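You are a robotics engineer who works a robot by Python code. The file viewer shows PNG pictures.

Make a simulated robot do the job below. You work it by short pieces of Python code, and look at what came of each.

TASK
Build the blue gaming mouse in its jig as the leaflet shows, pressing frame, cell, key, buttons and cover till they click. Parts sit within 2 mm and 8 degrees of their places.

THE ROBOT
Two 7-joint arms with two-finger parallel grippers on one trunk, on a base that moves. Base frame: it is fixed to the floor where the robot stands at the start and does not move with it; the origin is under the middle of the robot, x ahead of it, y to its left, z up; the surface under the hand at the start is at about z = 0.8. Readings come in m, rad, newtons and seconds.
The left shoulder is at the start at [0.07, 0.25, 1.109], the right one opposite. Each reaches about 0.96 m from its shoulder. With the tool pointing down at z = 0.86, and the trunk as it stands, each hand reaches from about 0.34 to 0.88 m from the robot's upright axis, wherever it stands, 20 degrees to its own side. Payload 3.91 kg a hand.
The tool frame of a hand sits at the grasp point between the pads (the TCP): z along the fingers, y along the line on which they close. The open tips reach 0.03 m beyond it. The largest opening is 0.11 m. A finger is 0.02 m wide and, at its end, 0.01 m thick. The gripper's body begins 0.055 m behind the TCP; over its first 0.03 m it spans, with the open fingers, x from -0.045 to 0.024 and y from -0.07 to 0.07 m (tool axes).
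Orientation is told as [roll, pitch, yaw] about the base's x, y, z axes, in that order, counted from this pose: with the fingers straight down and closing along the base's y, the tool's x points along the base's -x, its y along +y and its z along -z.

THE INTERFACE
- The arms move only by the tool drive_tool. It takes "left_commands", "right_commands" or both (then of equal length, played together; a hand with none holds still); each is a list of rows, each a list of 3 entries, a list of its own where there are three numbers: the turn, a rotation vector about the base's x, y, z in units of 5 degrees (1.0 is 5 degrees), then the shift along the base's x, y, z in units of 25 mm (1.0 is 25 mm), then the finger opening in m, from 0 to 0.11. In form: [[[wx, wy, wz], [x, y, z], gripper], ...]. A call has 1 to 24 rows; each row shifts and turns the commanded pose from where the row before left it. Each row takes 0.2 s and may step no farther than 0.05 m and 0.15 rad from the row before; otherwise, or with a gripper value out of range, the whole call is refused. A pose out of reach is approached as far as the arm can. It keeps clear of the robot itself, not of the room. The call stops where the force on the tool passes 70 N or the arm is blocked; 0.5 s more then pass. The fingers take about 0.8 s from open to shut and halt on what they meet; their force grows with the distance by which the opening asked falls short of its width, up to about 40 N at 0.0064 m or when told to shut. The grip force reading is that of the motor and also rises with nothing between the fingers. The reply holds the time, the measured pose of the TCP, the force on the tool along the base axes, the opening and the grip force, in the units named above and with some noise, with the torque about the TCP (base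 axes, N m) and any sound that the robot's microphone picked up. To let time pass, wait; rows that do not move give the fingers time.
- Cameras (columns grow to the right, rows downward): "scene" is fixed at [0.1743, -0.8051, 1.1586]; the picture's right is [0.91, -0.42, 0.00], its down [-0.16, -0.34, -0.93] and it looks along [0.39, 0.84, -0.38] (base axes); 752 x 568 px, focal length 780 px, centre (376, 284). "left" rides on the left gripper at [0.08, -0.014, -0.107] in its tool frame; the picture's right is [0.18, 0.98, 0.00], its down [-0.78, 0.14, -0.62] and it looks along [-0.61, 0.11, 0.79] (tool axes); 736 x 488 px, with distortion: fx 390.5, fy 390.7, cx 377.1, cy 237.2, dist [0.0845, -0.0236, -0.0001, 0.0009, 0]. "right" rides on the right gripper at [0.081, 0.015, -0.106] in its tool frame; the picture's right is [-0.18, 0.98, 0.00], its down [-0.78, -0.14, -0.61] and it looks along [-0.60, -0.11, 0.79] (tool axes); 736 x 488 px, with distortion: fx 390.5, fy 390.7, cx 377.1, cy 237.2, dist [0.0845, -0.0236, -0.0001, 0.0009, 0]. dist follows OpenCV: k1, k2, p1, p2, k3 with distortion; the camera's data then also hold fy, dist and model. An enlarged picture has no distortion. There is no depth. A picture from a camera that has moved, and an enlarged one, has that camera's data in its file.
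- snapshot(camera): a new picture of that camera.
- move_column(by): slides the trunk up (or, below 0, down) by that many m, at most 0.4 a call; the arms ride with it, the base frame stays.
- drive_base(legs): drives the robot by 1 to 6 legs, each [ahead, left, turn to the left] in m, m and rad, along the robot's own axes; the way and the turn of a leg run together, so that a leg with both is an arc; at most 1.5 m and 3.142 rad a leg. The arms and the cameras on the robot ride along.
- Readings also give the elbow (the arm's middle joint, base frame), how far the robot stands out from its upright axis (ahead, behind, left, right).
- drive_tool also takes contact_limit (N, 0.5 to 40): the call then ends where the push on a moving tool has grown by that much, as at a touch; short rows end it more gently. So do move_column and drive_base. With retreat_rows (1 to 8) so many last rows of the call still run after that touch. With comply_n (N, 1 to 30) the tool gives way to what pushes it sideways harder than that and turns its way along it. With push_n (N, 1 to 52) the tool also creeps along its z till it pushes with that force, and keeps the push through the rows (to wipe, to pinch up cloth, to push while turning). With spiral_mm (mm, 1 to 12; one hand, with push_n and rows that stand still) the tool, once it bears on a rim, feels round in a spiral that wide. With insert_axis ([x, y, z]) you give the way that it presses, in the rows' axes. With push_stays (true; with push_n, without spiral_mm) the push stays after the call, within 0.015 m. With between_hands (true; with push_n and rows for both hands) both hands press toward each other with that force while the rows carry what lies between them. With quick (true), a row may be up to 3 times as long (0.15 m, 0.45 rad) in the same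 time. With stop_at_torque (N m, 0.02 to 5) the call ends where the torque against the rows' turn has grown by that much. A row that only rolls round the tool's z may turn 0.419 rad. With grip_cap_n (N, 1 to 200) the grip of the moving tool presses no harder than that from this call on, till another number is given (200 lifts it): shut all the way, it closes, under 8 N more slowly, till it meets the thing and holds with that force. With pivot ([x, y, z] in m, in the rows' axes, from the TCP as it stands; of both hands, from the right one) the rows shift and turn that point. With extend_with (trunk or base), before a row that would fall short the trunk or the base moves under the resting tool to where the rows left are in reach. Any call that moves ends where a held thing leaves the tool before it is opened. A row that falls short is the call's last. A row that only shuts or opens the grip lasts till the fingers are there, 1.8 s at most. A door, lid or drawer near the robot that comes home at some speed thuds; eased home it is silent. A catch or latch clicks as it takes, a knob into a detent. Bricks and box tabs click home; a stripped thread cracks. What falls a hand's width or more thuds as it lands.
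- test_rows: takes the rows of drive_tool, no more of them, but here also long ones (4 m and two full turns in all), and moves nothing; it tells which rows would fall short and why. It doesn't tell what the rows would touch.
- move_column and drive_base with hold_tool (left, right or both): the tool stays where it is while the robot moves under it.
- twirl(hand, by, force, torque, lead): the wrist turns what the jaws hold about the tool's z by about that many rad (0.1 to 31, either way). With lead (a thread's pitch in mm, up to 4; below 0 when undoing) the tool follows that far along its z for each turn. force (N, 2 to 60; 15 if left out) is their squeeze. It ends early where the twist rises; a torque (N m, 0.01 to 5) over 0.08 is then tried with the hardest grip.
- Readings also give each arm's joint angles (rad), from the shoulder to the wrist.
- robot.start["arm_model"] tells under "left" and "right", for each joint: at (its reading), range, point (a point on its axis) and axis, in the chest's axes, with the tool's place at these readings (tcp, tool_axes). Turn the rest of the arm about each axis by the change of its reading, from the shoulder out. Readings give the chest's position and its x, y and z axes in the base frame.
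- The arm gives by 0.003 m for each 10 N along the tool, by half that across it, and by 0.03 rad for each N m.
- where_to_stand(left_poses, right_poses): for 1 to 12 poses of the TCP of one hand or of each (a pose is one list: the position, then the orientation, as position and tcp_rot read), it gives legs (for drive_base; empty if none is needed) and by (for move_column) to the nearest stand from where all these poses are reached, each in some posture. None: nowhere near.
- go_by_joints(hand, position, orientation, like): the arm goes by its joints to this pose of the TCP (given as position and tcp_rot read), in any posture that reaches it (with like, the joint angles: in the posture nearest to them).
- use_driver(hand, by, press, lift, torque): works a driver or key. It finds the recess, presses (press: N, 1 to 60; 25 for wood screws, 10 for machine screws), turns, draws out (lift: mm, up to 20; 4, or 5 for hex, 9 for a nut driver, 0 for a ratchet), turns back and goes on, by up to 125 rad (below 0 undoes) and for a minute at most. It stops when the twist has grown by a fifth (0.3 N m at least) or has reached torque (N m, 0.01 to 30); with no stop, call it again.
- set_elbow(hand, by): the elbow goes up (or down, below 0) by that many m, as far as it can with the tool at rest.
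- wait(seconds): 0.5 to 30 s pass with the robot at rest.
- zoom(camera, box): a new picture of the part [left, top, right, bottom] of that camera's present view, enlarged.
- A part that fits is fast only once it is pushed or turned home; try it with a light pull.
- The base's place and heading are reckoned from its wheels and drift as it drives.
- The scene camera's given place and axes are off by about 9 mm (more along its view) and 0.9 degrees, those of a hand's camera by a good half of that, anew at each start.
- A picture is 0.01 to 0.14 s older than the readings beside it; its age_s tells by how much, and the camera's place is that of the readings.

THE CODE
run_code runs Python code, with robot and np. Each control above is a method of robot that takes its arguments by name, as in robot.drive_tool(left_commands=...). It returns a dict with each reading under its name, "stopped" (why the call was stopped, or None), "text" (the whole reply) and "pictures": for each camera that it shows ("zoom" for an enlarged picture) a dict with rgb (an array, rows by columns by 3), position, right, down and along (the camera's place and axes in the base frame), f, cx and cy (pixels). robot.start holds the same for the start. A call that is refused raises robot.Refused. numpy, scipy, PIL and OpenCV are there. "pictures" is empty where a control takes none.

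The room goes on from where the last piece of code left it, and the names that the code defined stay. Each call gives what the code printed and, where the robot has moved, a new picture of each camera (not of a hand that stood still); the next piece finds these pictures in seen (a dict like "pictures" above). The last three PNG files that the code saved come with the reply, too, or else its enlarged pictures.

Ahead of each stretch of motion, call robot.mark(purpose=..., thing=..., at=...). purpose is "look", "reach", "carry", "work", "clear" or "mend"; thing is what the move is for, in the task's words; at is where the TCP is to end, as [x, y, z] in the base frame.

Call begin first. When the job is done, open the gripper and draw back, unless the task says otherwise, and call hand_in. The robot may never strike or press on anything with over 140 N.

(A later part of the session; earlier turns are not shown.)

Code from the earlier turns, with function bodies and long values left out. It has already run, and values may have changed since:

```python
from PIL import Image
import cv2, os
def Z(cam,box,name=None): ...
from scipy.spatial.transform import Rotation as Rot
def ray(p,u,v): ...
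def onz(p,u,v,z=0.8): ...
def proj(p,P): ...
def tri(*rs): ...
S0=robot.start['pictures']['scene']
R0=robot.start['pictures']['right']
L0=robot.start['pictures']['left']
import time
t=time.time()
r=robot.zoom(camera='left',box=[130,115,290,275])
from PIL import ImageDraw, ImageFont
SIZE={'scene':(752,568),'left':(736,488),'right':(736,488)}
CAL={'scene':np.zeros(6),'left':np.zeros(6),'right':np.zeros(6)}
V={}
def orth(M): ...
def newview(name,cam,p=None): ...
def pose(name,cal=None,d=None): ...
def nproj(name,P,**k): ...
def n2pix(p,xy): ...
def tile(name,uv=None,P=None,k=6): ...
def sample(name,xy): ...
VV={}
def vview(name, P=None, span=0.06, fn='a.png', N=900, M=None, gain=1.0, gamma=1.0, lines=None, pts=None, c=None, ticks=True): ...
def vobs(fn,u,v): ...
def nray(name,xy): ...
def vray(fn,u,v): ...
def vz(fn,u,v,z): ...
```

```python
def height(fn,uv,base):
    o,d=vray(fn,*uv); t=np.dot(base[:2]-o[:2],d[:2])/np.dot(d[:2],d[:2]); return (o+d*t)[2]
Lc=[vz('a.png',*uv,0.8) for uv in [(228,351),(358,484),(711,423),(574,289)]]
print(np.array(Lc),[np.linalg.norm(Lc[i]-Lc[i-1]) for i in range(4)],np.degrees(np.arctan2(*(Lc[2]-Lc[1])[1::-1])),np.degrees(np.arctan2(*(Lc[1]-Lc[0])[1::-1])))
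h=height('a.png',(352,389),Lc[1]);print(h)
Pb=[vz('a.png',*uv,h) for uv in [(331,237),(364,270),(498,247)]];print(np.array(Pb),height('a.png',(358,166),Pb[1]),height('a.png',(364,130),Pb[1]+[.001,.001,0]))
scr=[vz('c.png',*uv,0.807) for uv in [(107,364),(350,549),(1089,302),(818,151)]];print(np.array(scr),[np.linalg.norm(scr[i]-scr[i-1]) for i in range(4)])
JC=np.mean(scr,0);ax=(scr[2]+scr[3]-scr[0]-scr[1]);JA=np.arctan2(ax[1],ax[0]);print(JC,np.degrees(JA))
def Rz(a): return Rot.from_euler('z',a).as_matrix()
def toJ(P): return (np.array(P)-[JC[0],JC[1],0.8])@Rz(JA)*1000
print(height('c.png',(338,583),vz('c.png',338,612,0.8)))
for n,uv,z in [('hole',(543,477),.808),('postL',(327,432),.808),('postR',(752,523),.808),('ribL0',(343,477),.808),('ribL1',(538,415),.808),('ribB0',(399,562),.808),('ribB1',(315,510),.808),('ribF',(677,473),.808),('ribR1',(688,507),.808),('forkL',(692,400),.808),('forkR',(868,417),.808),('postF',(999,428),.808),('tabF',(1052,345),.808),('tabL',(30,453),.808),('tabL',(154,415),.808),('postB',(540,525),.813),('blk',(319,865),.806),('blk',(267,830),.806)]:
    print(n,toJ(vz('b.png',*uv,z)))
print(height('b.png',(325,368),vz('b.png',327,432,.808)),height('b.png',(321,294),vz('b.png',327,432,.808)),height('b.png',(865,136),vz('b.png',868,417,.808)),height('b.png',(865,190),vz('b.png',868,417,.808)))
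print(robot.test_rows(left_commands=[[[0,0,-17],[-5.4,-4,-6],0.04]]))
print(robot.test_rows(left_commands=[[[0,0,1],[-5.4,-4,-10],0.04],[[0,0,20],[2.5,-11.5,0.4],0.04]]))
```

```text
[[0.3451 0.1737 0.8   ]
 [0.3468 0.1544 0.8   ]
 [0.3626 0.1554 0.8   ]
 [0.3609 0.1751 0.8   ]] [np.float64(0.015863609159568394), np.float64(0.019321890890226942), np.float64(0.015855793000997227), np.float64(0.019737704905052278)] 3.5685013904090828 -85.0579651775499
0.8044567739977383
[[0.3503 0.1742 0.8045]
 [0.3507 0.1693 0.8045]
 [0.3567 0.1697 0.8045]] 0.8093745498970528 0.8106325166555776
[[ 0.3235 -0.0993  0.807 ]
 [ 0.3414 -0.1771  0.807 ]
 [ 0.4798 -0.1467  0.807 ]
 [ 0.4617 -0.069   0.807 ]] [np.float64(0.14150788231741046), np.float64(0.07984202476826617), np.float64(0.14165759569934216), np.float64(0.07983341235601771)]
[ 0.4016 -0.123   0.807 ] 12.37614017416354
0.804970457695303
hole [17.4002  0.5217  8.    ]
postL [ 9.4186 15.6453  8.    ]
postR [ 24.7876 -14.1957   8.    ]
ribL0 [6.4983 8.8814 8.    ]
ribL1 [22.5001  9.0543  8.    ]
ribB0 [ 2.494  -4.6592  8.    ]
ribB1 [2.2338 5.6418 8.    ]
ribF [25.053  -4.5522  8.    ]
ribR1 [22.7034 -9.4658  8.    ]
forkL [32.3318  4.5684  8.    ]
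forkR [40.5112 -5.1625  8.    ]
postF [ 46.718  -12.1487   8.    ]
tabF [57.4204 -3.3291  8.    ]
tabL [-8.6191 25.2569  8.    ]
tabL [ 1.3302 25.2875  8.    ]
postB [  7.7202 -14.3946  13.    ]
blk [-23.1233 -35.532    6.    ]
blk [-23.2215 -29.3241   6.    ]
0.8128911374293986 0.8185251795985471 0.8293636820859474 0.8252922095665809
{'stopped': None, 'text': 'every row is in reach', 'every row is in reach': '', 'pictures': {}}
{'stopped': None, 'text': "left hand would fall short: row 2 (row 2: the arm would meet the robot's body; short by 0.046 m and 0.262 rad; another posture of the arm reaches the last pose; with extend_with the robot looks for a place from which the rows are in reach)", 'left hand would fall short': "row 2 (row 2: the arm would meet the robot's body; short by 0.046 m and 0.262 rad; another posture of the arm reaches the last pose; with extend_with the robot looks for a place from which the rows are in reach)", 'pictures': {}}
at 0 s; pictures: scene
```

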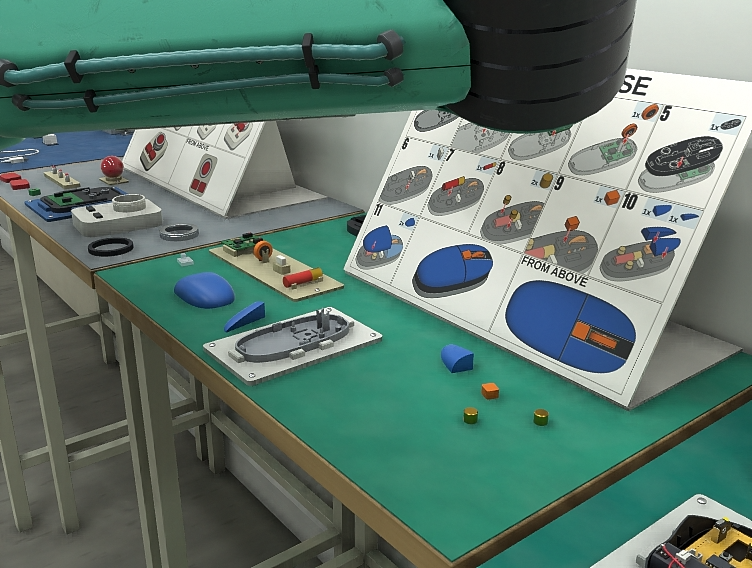

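```python
T0=np.diag([-1.,1,-1])
def RR(yaw,pitch=0,roll=0): return Rot.from_euler('xyz',[roll,pitch,yaw],degrees=True)
CMD={h:dict(p=np.array(robot.start[h+'_position']),e=np.zeros(3),g=0.11) for h in('left','right')}  # e = yaw,pitch,roll deg
LOG=[robot.start]; LAST=robot.start
def plan(h,wps,v=0.035,w=7.5,n=None,blend=0.02,hold=0,start=None):
    # wps: list of (pos, yaw or (yaw,pitch,roll), opening); smooth path through them
    c=start or CMD[h]; K=[np.r_[c['p'],c['e'],c['g']]]
    for p,e,g in wps:
        e=K[-1][3:6] if e is None else (np.array([e,0,0],float) if np.isscalar(e) else np.array(e,float))
        K.append(np.r_[K[-1][:3] if p is None else p,e,K[-1][6] if g is None else g])
    K=np.array(K); D=np.diff(K,axis=0)
    L=np.maximum(np.maximum(np.linalg.norm(D[:,:3],axis=1)/v,np.linalg.norm(D[:,3:6],axis=1)/w),1.0 if len(wps)>1 else 1e-3)
    s=np.r_[0,np.cumsum(L)]
    if n is None: n=int(np.ceil(s[-1]+1.0))
    wt=np.ones(n); 
    if n>=3: wt[0]=wt[-1]=0.5
    t=np.r_[0,np.cumsum(wt)]/wt.sum()*s[-1]
    f=lambda t:np.stack([np.interp(t,s,K[:,i]) for i in range(7)],1)
    b=np.minimum(np.minimum(t,s[-1]-t),0.5)
    Q=(f(t-b)+2*f(t)+f(t+b))/4
    rows=[]
    for a,bq in zip(Q[:-1],Q[1:]):
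        rv=(RR(*bq[3:6])*RR(*a[3:6]).inv()).as_rotvec(degrees=True)/5
        rows.append([rv.tolist(),((bq[:3]-a[:3])/0.025).tolist(),float(np.clip(bq[6],0,0.11))])
    rows+=[[[0,0,0],[0,0,0],rows[-1][2]]]*hold
    return rows,dict(p=K[-1][:3].copy(),e=K[-1][3:6].copy(),g=float(K[-1][6]))
def report(r,hs):
    global LAST
    LAST=r; LOG.append(r)
    for h in hs:
        print(h,'p',r[h+'_position'],'rot',np.degrees(r[h+'_tcp_rot']).round(2),'F',r[h+'_force'],'T',r[h+'_torque'],'w',r[h+'_gripper_width'],'gf',r[h+'_grasp_force'],'cmd',CMD[h]['p'],'elbow',r[h+'_elbow'])
    print('t',r['clock'],'stopped',r['stopped'],{k:v for k,v in r.items() if k not in robot.start})
def go(h,wps,kw={},test=False,**k):
    rows,c=plan(h,wps,**k)
    if test: print(len(rows),robot.test_rows(**{h+'_commands':rows[:24]})['text']); return
    for i in range(0,len(rows),24):
        r=robot.drive_tool(**{h+'_commands':rows[i:i+24]},**kw)
        if r['stopped']: break
    CMD[h]=c
    if r['stopped']: CMD[h]['p']=np.array(r[h+'_position'])
    report(r,[h]); return r
lr,lc=plan('left',[([0.415,0.195,1.02],-88,0.06)])
rr,rc=plan('right',[([0.49,-0.34,1.20],0,0.05)],n=len(lr))
print(len(lr),robot.test_rows(left_commands=lr,right_commands=rr)['text'])
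print(robot.test_rows(left_commands=[[[0,0,-17.6],[-2.8,-3,-2.6],0.04],[[0,0,-17.6],[-2.6,-1.2,-7.4],0.04],[[0,0,19.6],[2.3,-11.5,0.4],0.04],[[0,0,18],[0,0,0],0.04]],right_commands=[[[0,0,0],[0.4,-8,3.6],0.05]]+[[[0,0,0],[0,0,0],0.05]]*3)['text'])
robot.mark(purpose='reach',thing='lens',at=[0.35,0.167,0.836])
r=robot.drive_tool(left_commands=lr,right_commands=rr);CMD['left']=lc;CMD['right']=rc;report(r,['left','right'])
print(r['text'])
for h in('left','right'): print(r['pictures'][h]['position'],r['pictures'][h]['along'])
```

```text
13 every row is in reach
every row is in reach
left p [0.4146, 0.1964, 1.0197] rot [ -0.17   0.11 -88.24] F [0.2, 0.4, -0.3] T [0.03, 0.0, -0.03] w 0.0588 gf 0.0 cmd [0.415 0.195 1.02 ] elbow [0.3351, 0.553, 1.1344]
right p [0.4871, -0.3372, 1.2027] rot [ 0.17 -0.06  0.11] F [-0.5, 0.4, 0.2] T [-0.02, -0.01, 0.01] w 0.0499 gf 0.0 cmd [ 0.49 -0.34  1.2 ] elbow [0.2421, -0.5811, 1.252]
t 4.0 stopped None {"left joints allow a turn about the tool's z of": [2.793, -3.142], "right joints allow a turn about the tool's z of": [5.585, -0.698]}
clock: 4.0
left_position: [0.4146, 0.1964, 1.0197]
left_tcp_rot: [-0.003, 0.002, -1.54]
left_force: [0.2, 0.4, -0.3]
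left_torque: [0.03, 0.0, -0.03]
left_gripper_width: 0.0588
left_grasp_force: 0.0
left_joint angles: [1.653, 0.895, -1.332, 2.278, 1.81, -1.766, -0.129]
left_elbow: [0.3351, 0.553, 1.1344]
right_position: [0.4871, -0.3372, 1.2027]
right_tcp_rot: [0.003, -0.001, 0.002]
right_force: [-0.5, 0.4, 0.2]
right_torque: [-0.02, -0.01, 0.01]
right_gripper_width: 0.0499
right_grasp_force: 0.0
right_joint angles: [2.285, 1.025, -1.716, 1.805, -1.089, 1.929, -2.304]
right_elbow: [0.2421, -0.5811, 1.252]
left joints allow a turn about the tool's z of: [2.793, -3.142]
right joints allow a turn about the tool's z of: [5.585, -0.698]
trunk travel left (down, up): [-0.544, 0.396]
robot x, y, heading: [-0.0002, 0.0001, -0.004]
stands out: [0.544, 0.29, 0.625, 0.659]
chest position: [0.0023, -0.0016, 1.1097]
chest axes: [[1.0, 0.0, -0.0031], [0.0, 1.0, 0.0003], [0.0031, -0.0003, 1.0]]
Traceback (most recent call last):
  File "code9", line 50, in <module>
    for h in('left','right'): print(r['pictures'][h]['position'],r['pictures'][h]['along'])
                                    ~~~~~~~~~~~~~^^^
KeyError: 'left'
at 4 s; pictures: scene, right, left
```

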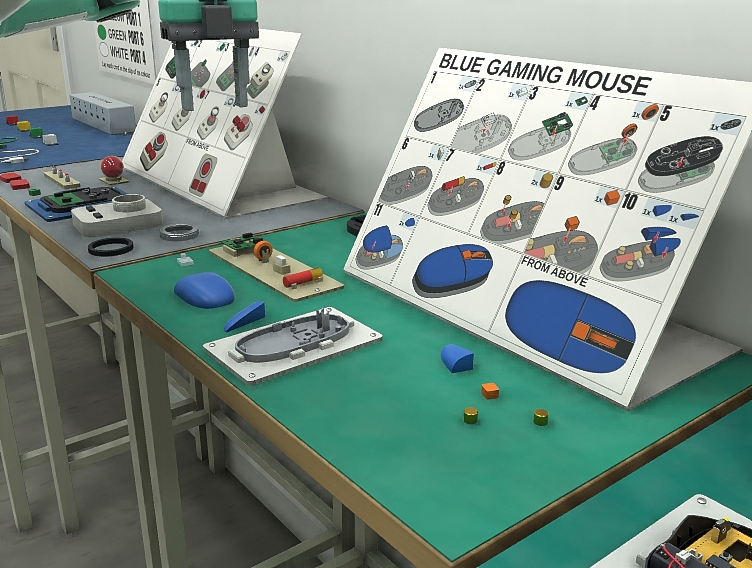

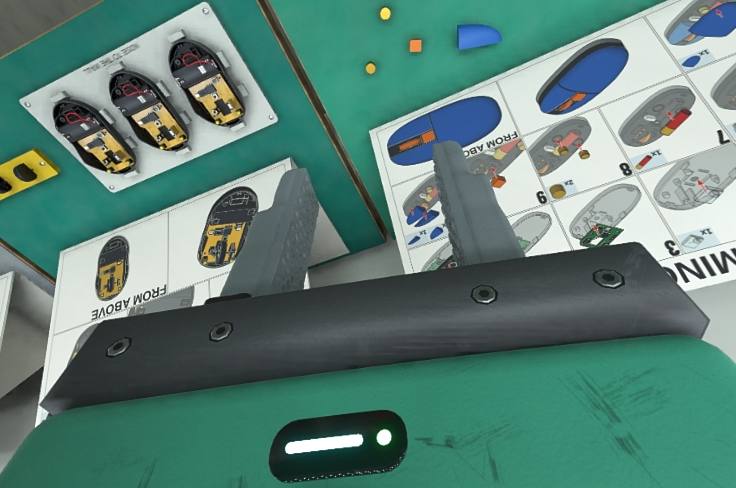

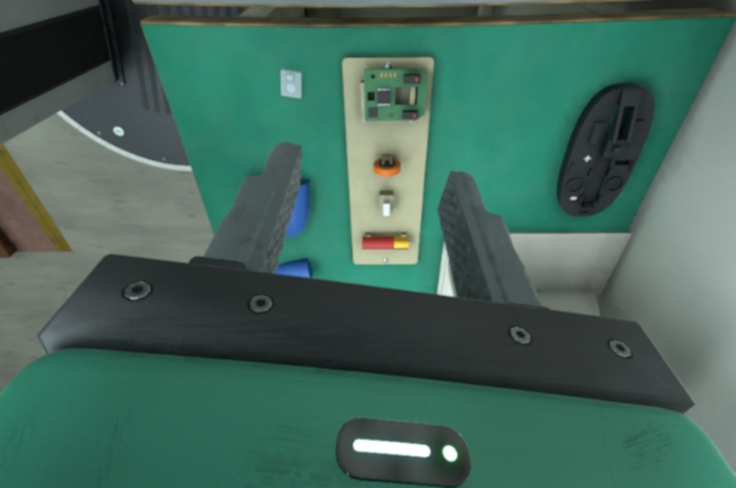

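```python
for h in('left','right'): print({k:v for k,v in seen[h].items() if k!='rgb'})
newview('S1','scene',seen['scene']);newview('L1','left',seen['left']);newview('R1','right',seen['right'])
for uv in [(290,85),(390,90),(390,165),(390,235),(605,115),(595,185),(290,175),(460,205)]: tile('L1',uv)
for uv in [(400,40),(480,40),(300,200),(455,175),(420,150)]: tile('R1',uv)
tile('S1',(212,85))
print(V['L1']['tiles'][0]['position'],V['L1']['tiles'][3]['position'])
a=Z('scene',[410,65,540,160],'a.png')
b=Z('scene',[480,75,605,170],'b.png')
vview('L1',[0.425,0.125,0.81],0.16,'c.png',N=1200,M=1400);
```

```text
{'position': array([0.3965, 0.2749, 1.1283]), 'right': array([ 0.9782,  0.2077, -0.0013]), 'down': array([ 0.1647, -0.772 ,  0.6139]), 'along': array([ 0.1264, -0.6007, -0.7894]), 'f': 390.5, 'cx': 377.1, 'cy': 237.2, 'fy': 390.7, 'dist': array([ 0.0845, -0.0236, -0.0001,  0.0009,  0.    ]), 'model': 'radial', 'age_s': 0.038}
{'position': array([ 0.4056, -0.324 ,  1.3068]), 'right': array([0.1765, 0.9843, 0.0037]), 'down': array([ 0.7757, -0.1414,  0.6151]), 'along': array([ 0.606 , -0.1057, -0.7885]), 'f': 390.5, 'cx': 377.1, 'cy': 237.2, 'fy': 390.7, 'dist': array([ 0.0845, -0.0236, -0.0001,  0.0009,  0.    ]), 'model': 'radial', 'age_s': 0.049}
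[0.3965 0.2749 1.1283] [0.3965 0.2749 1.1283]
at 4 s; pictures: a.png, b.png, c.png
```

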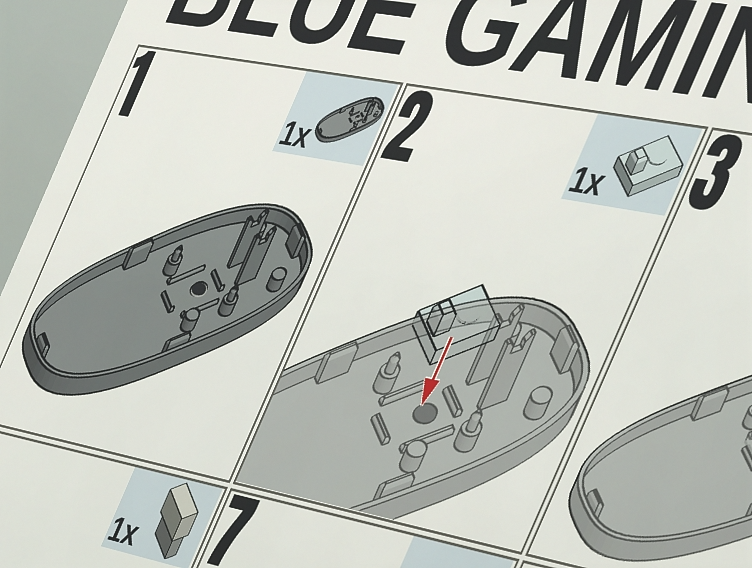

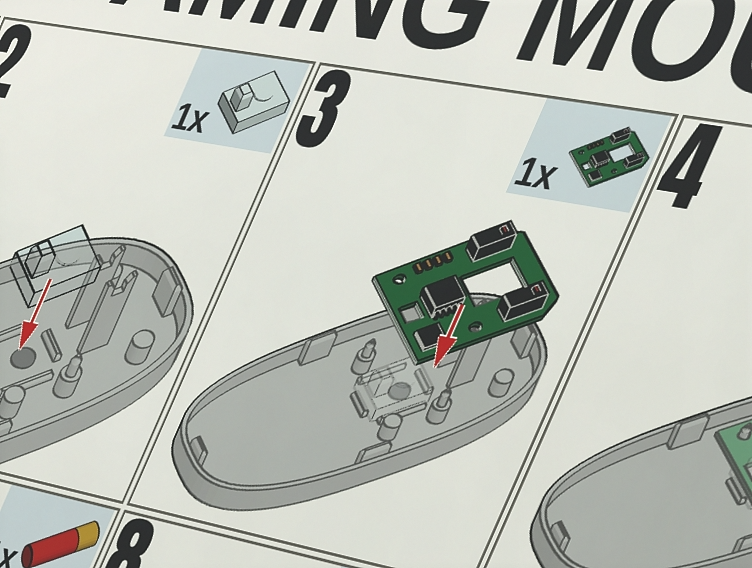

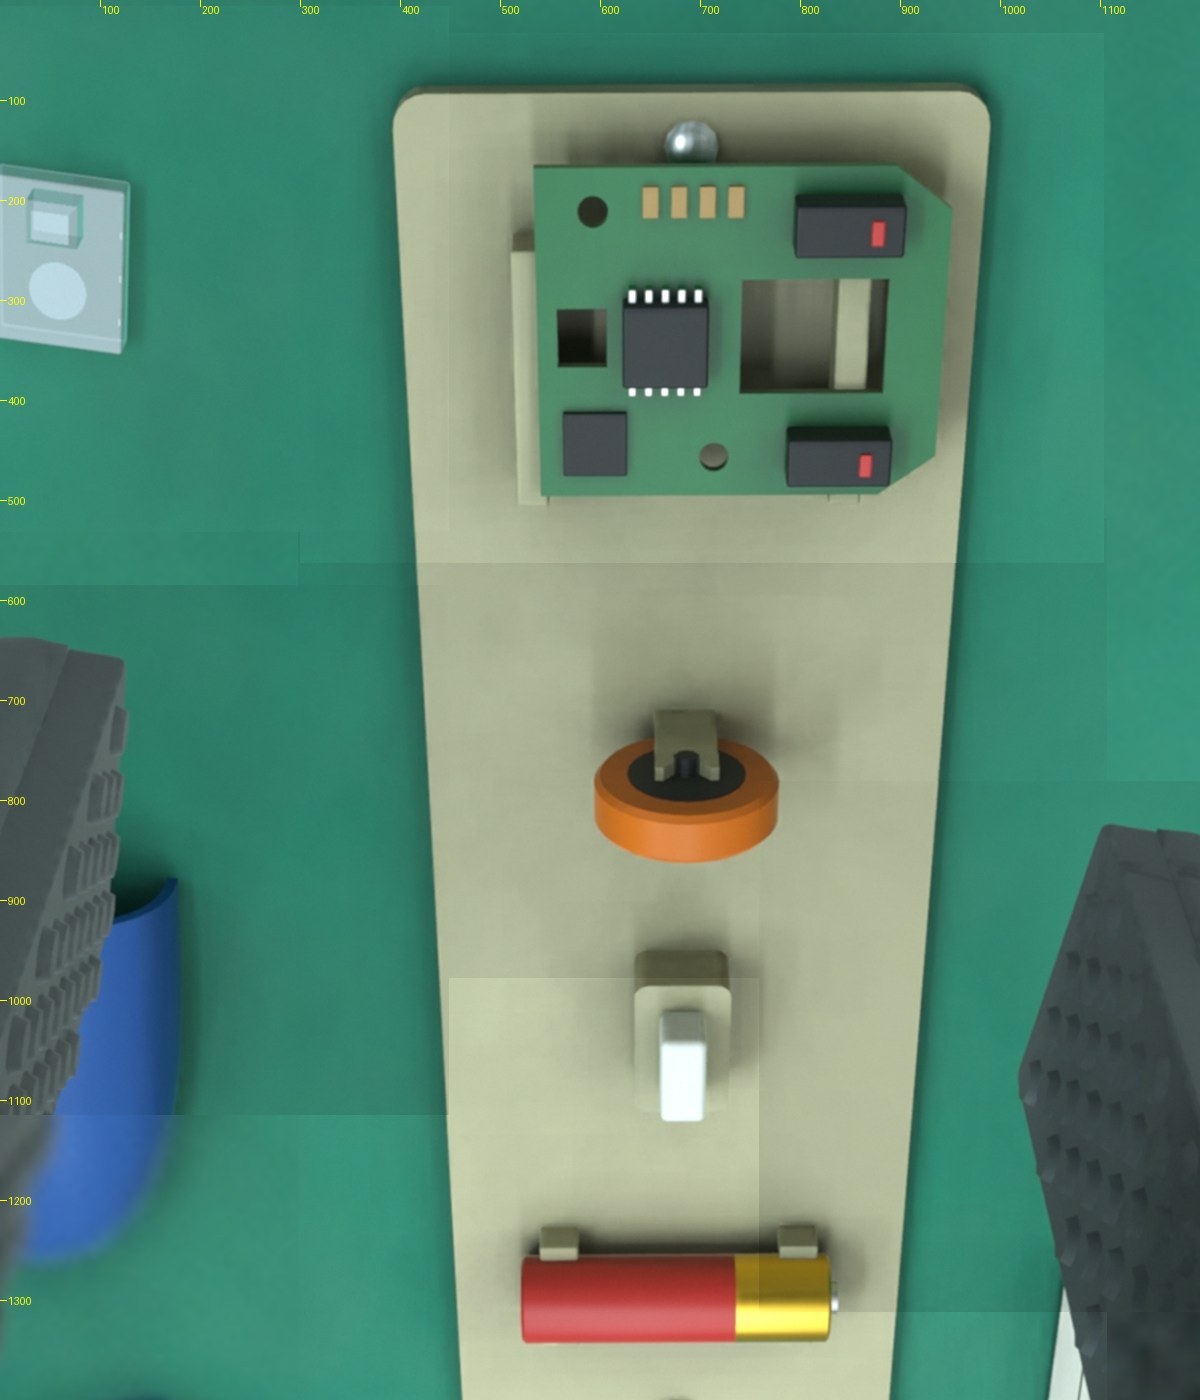

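```python
def pview(name,uv,k=6,fn='a.png',**kw):
    # virtual picture round pixel uv of the plain picture, k times enlarged
    p=V[name]['p']; o,d=ray(p,*uv); q=d@V[name]['R']; o,d=nray(name,q[:2]/q[2]); P=o+d*0.3
    z=((P-o)@pose(name)[1])[2]; N=kw.get('N',900)
    return vview(name,P,N*z/(k*p['f']),fn,**kw)
pview('L1',(375,190),5,'a.png',N=1200,M=700,gamma=0.7)
pview('L0',(370,185),4,'b.png',N=1400,M=600,gamma=0.7)
pview('S1',(212,85),9,'c.png',N=900,M=700,gamma=0.8);
```

```text
at 4 s; pictures: a.png, b.png, c.png
```

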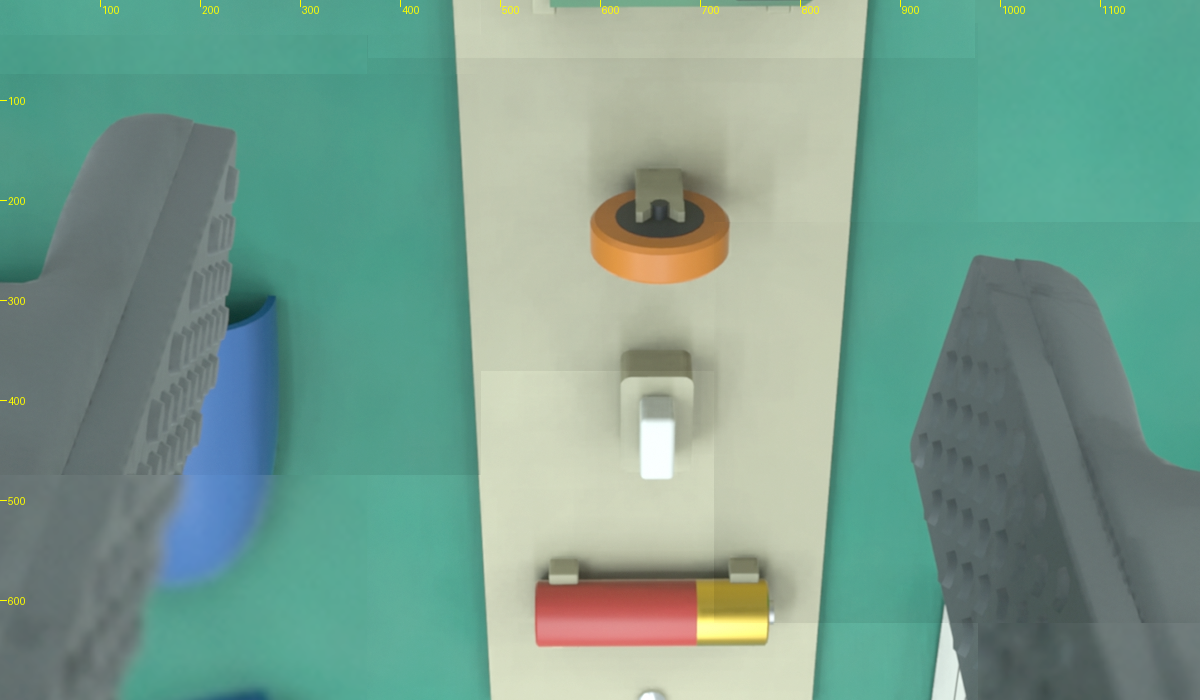

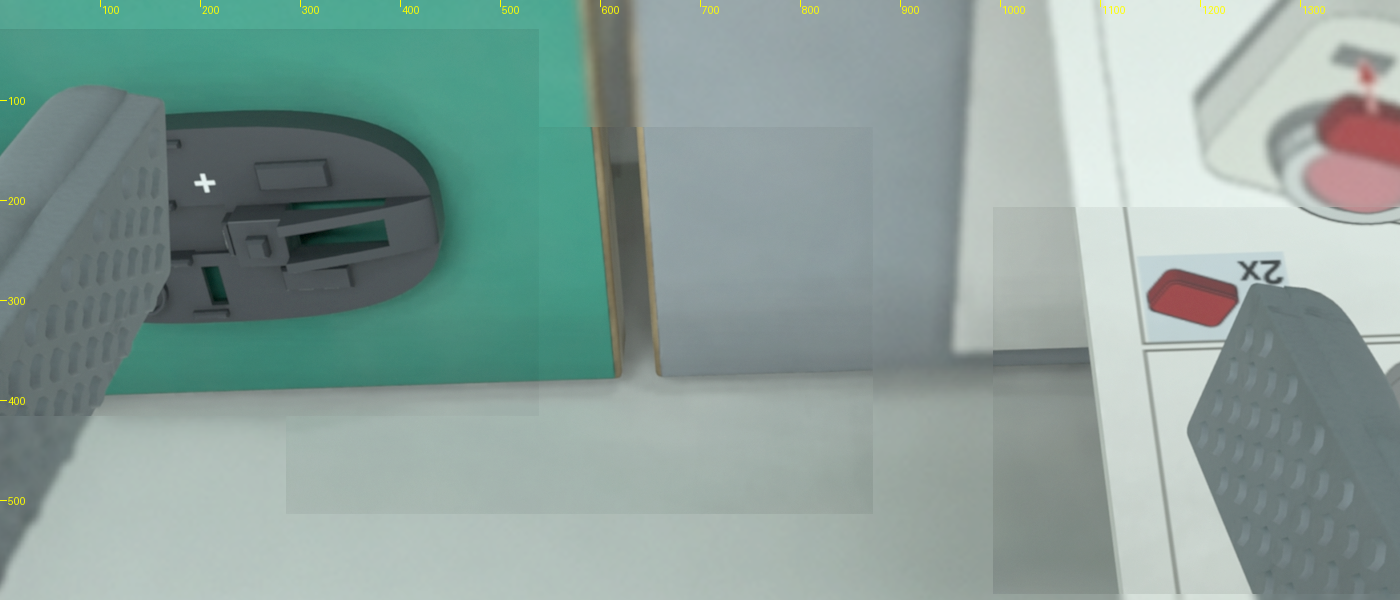

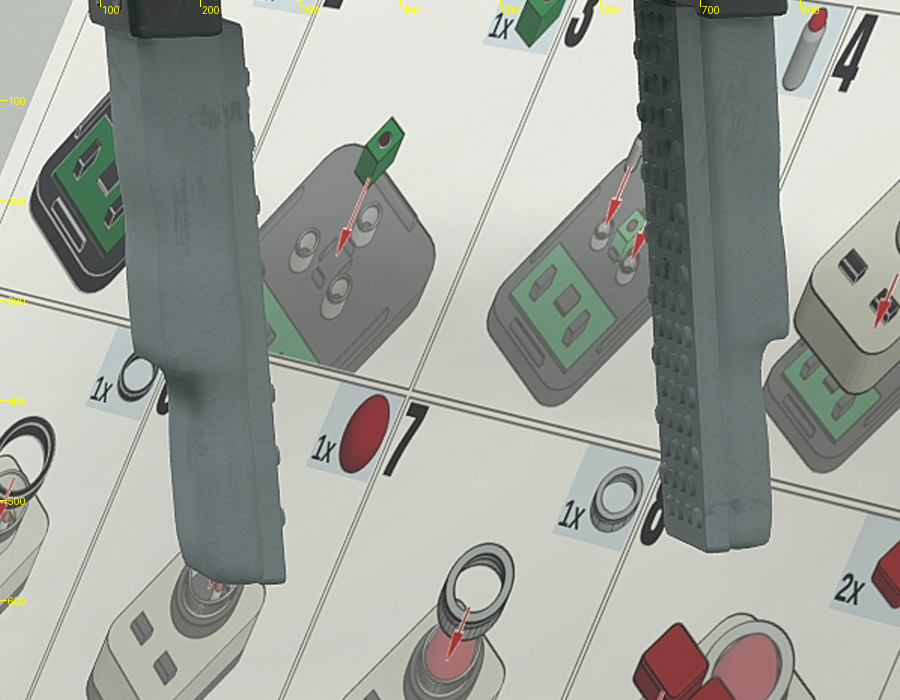

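```python
OBS=[]  # (point, view, xy, sigma_rad)
FOB=[]  # finger corner: (hand view giving the pose, sx, sy, width, view, xy)
def ob(fn,sig=2.0,**pts):
    for k,uv in pts.items():
        n,xy=vobs(fn,*uv); OBS[:]=[o for o in OBS if not(o[0]==k and o[1]==n)]; OBS.append((k,n,xy,max(sig/VV[fn][2],0.7/(6*V[n]['p']['f']))))
SG=dict(A=(1,-1),B=(1,1),C=(-1,1),D=(-1,-1))
def fob(fn,hv,**pts):
    for k,uv in pts.items():
        n,xy=vobs(fn,*uv); FOB.append((hv,)+SG[k]+(n,xy,3/VV[fn][2]))
def setread(name,r):
    h=V[name]['cam']; V[name]['read']=(np.array(r[h+'_position']),Rot.from_euler('xyz',r[h+'_tcp_rot']).as_matrix()@T0); V[name]['w0']=V[name]['w']=r[h+'_gripper_width']; V[name]['cmd']=dict(CMD[h])
setread('L0',robot.start);setread('R0',robot.start);setread('L1',LAST);setread('R1',LAST)
fob('a.png','L1',A=(237,129),B=(975,254),C=(910,441))
fob('b.png','L0',A=(165,100),D=(170,272),B=(1251,282),C=(1187,431))
fob('c.png','L1',D=(286,584),C=(707,553),B=(666,529))
vview('S0',[0.425,0.15,0.815],0.075,'a.png',N=1200,M=700,gamma=0.8)
vview('L1',[0.405,0.165,0.81],0.14,'b.png',N=1500,M=700,gamma=0.8)
vview('S0',[0.455,0.03,0.81],0.1,'c.png',N=1200,M=800,gamma=0.8);
```

```text
at 4 s; pictures: a.png, b.png, c.png
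```

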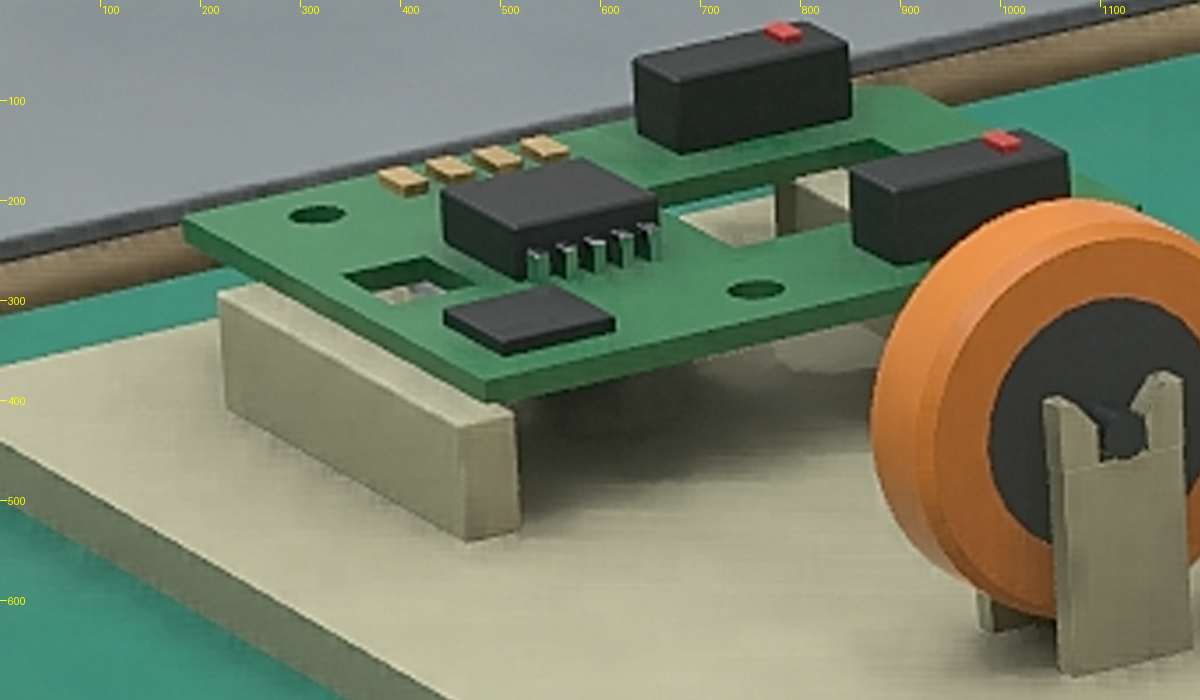

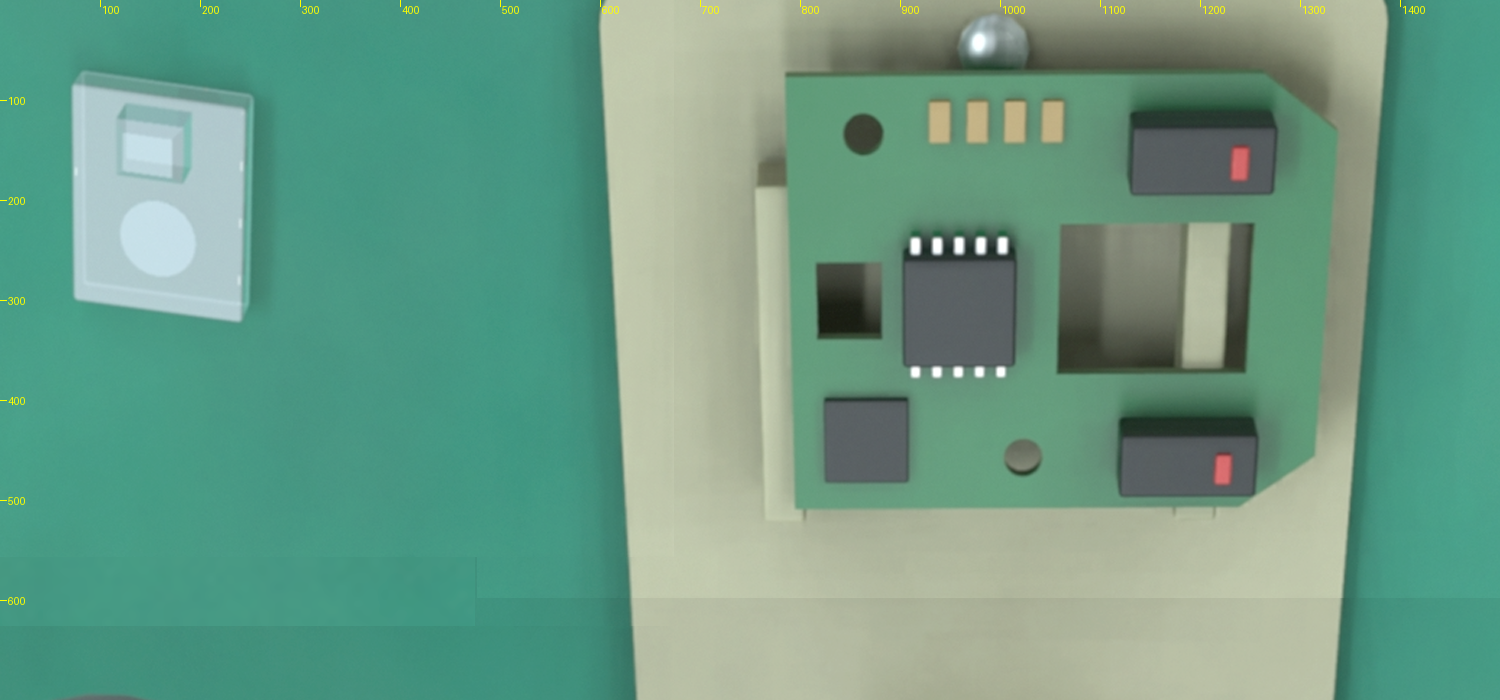

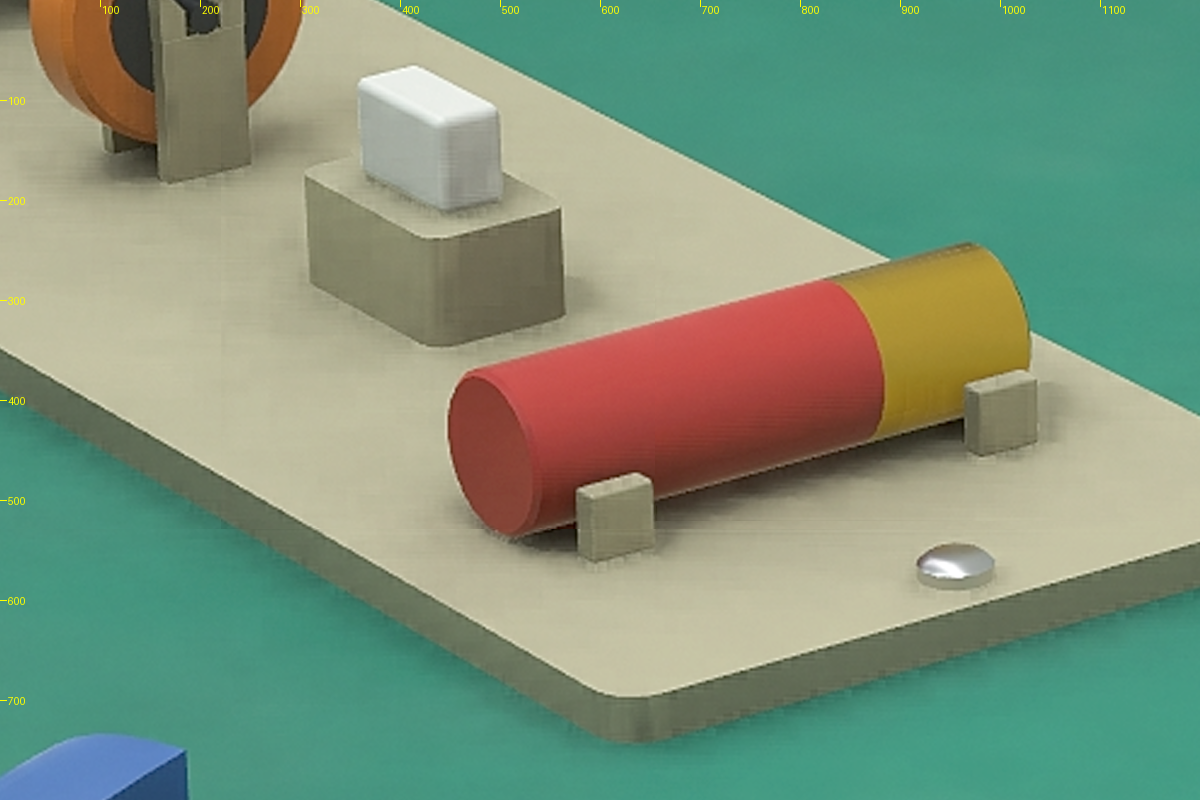

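```python
ob('a.png',pcbRL=(182,216),pcbRR=(487,382),hL=(317,213.5),hR=(756,289),swL=(783,29),swR=(1001,138),pad1=(403,177),pad4=(545,145),winRR=(733,249),winFL=(872,139),railA=(461,428),railB=(217,293))
ob('b.png',pcbRL=(786,76),pcbRR=(795,509),hL=(863.5,134),hR=(1022.5,457.5),swL=(1240.5,164),swR=(1223,470),pad1=(939.5,122.5),pad4=(1052.5,122),winRR=(1057,374),winFL=(1255,222),railA=(765,520),railB=(756,187),
   lensT0=(72,85),lensT1=(74,298),lensT2=(241,322),lensT3=(246,109),lensO=(158,238.5),prism=(148,148.5))
ob('c.png',trayS=(955,566),dongT=(429,93))
vview('S0',[0.353,0.163,0.803],0.04,'a.png')
ob('a.png',sig=3,lensT0=(219,255),lensT1=(351,390),lensT2=(705,329),lensT3=(566,194),lensO=(479,305),prism=(402,112))
vview('L1',[0.455,0.035,0.81],0.12,'a.png',N=900,M=800,gamma=0.8)
vview('L1',[0.615,0.165,0.81],0.12,'b.png',N=1000,M=1200,gamma=0.6)
vview('R0',[0.615,0.17,0.81],0.16,'c.png',N=1200,M=800,gamma=0.6);
```

```text
at 4 s; pictures: a.png, b.png, c.png
```

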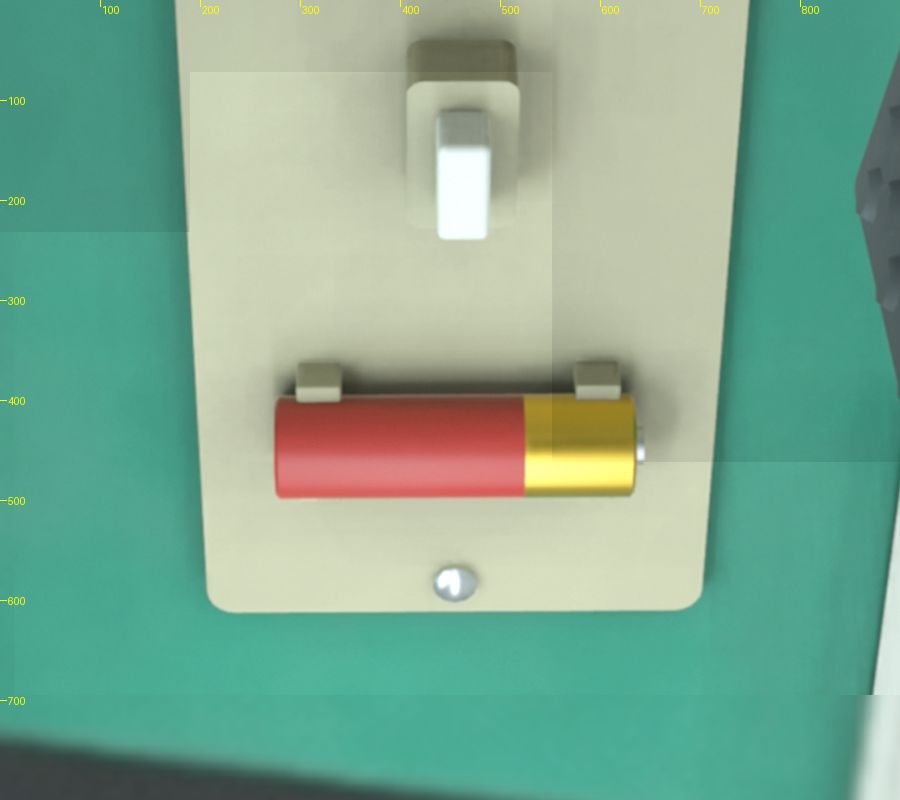

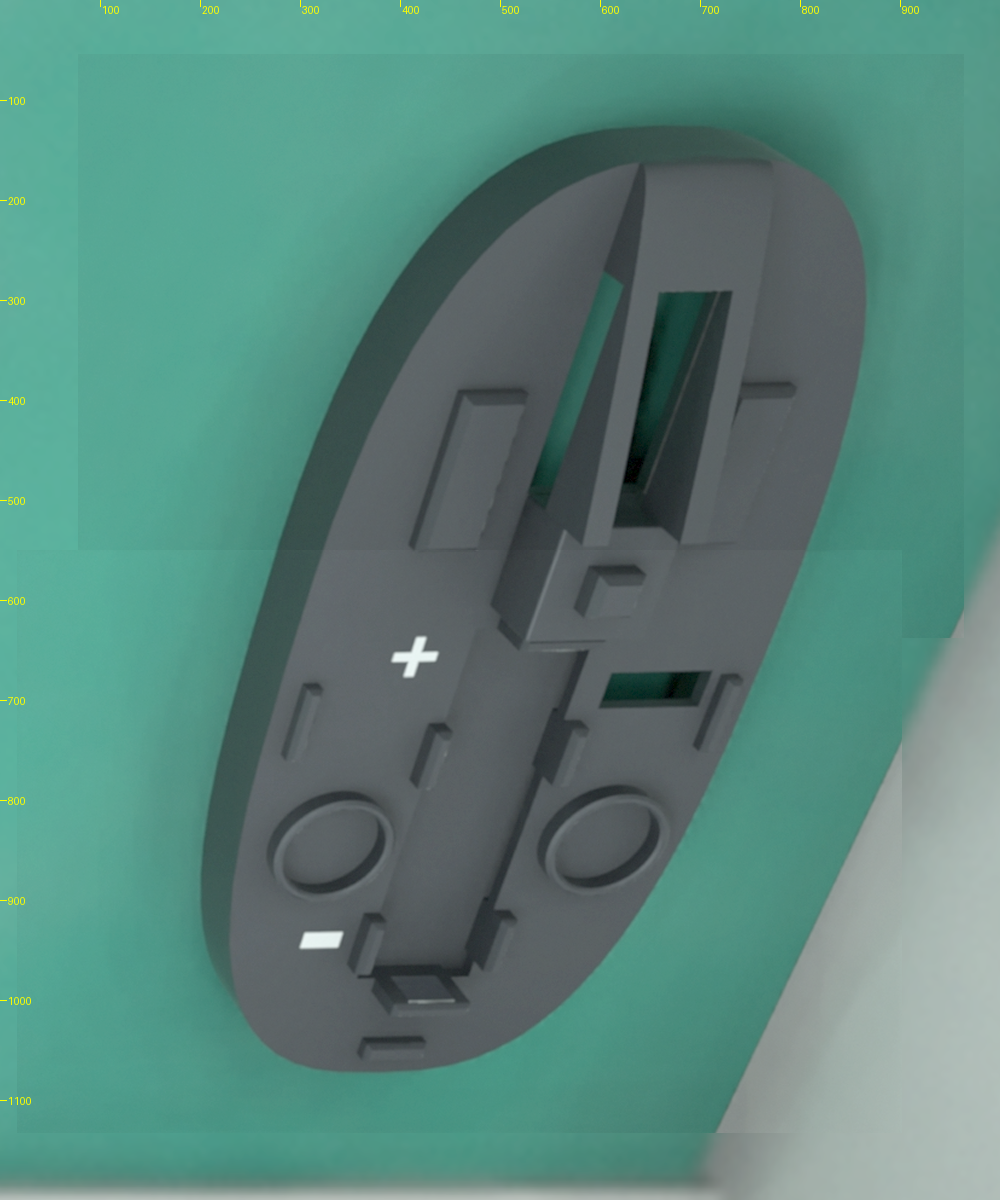

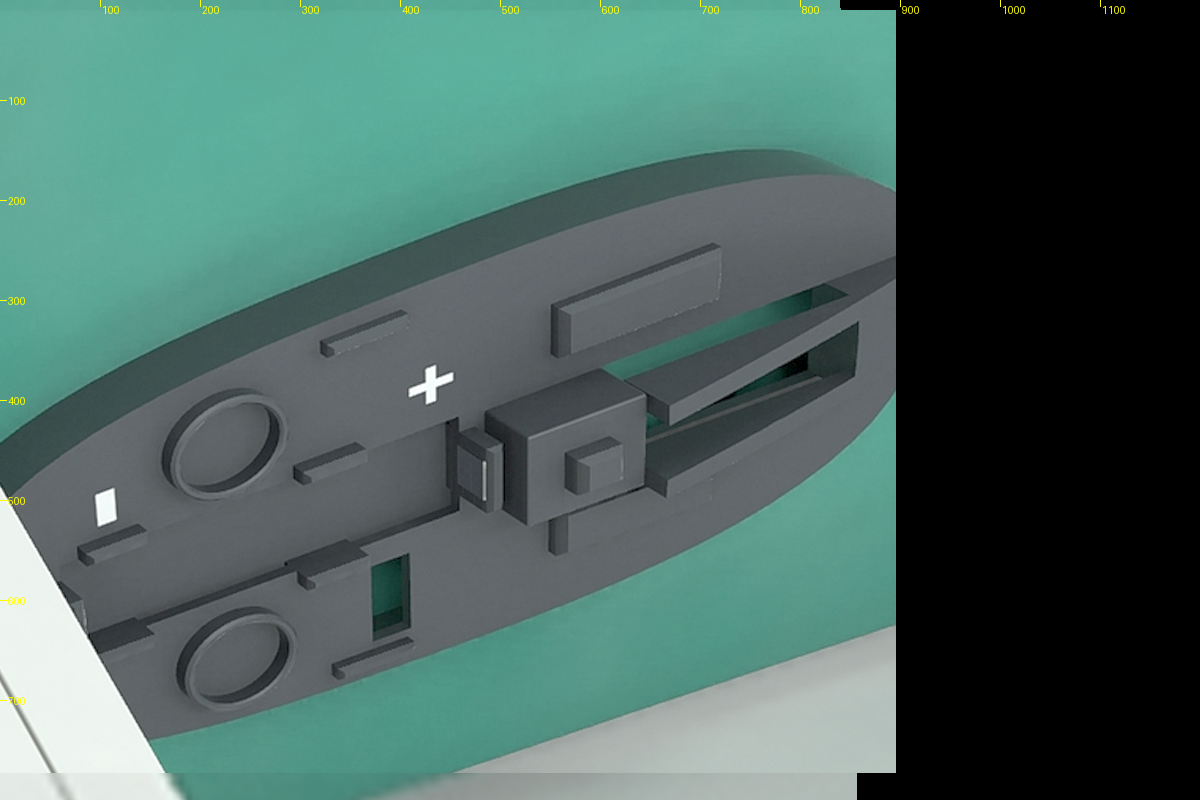

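```python
vview('L0',[0.61,0.19,0.81],0.12,'d.png',N=1000,M=700,gamma=0.6)
vview('R0',[0.505,-0.26,0.81],0.26,'e.png',N=1400,M=900,gamma=0.8)
vview('S0',[0.52,-0.30,0.81],0.14,'f.png',N=1100,M=900,gamma=0.8);
```

```text
at 4 s; pictures: d.png, e.png, f.png
```

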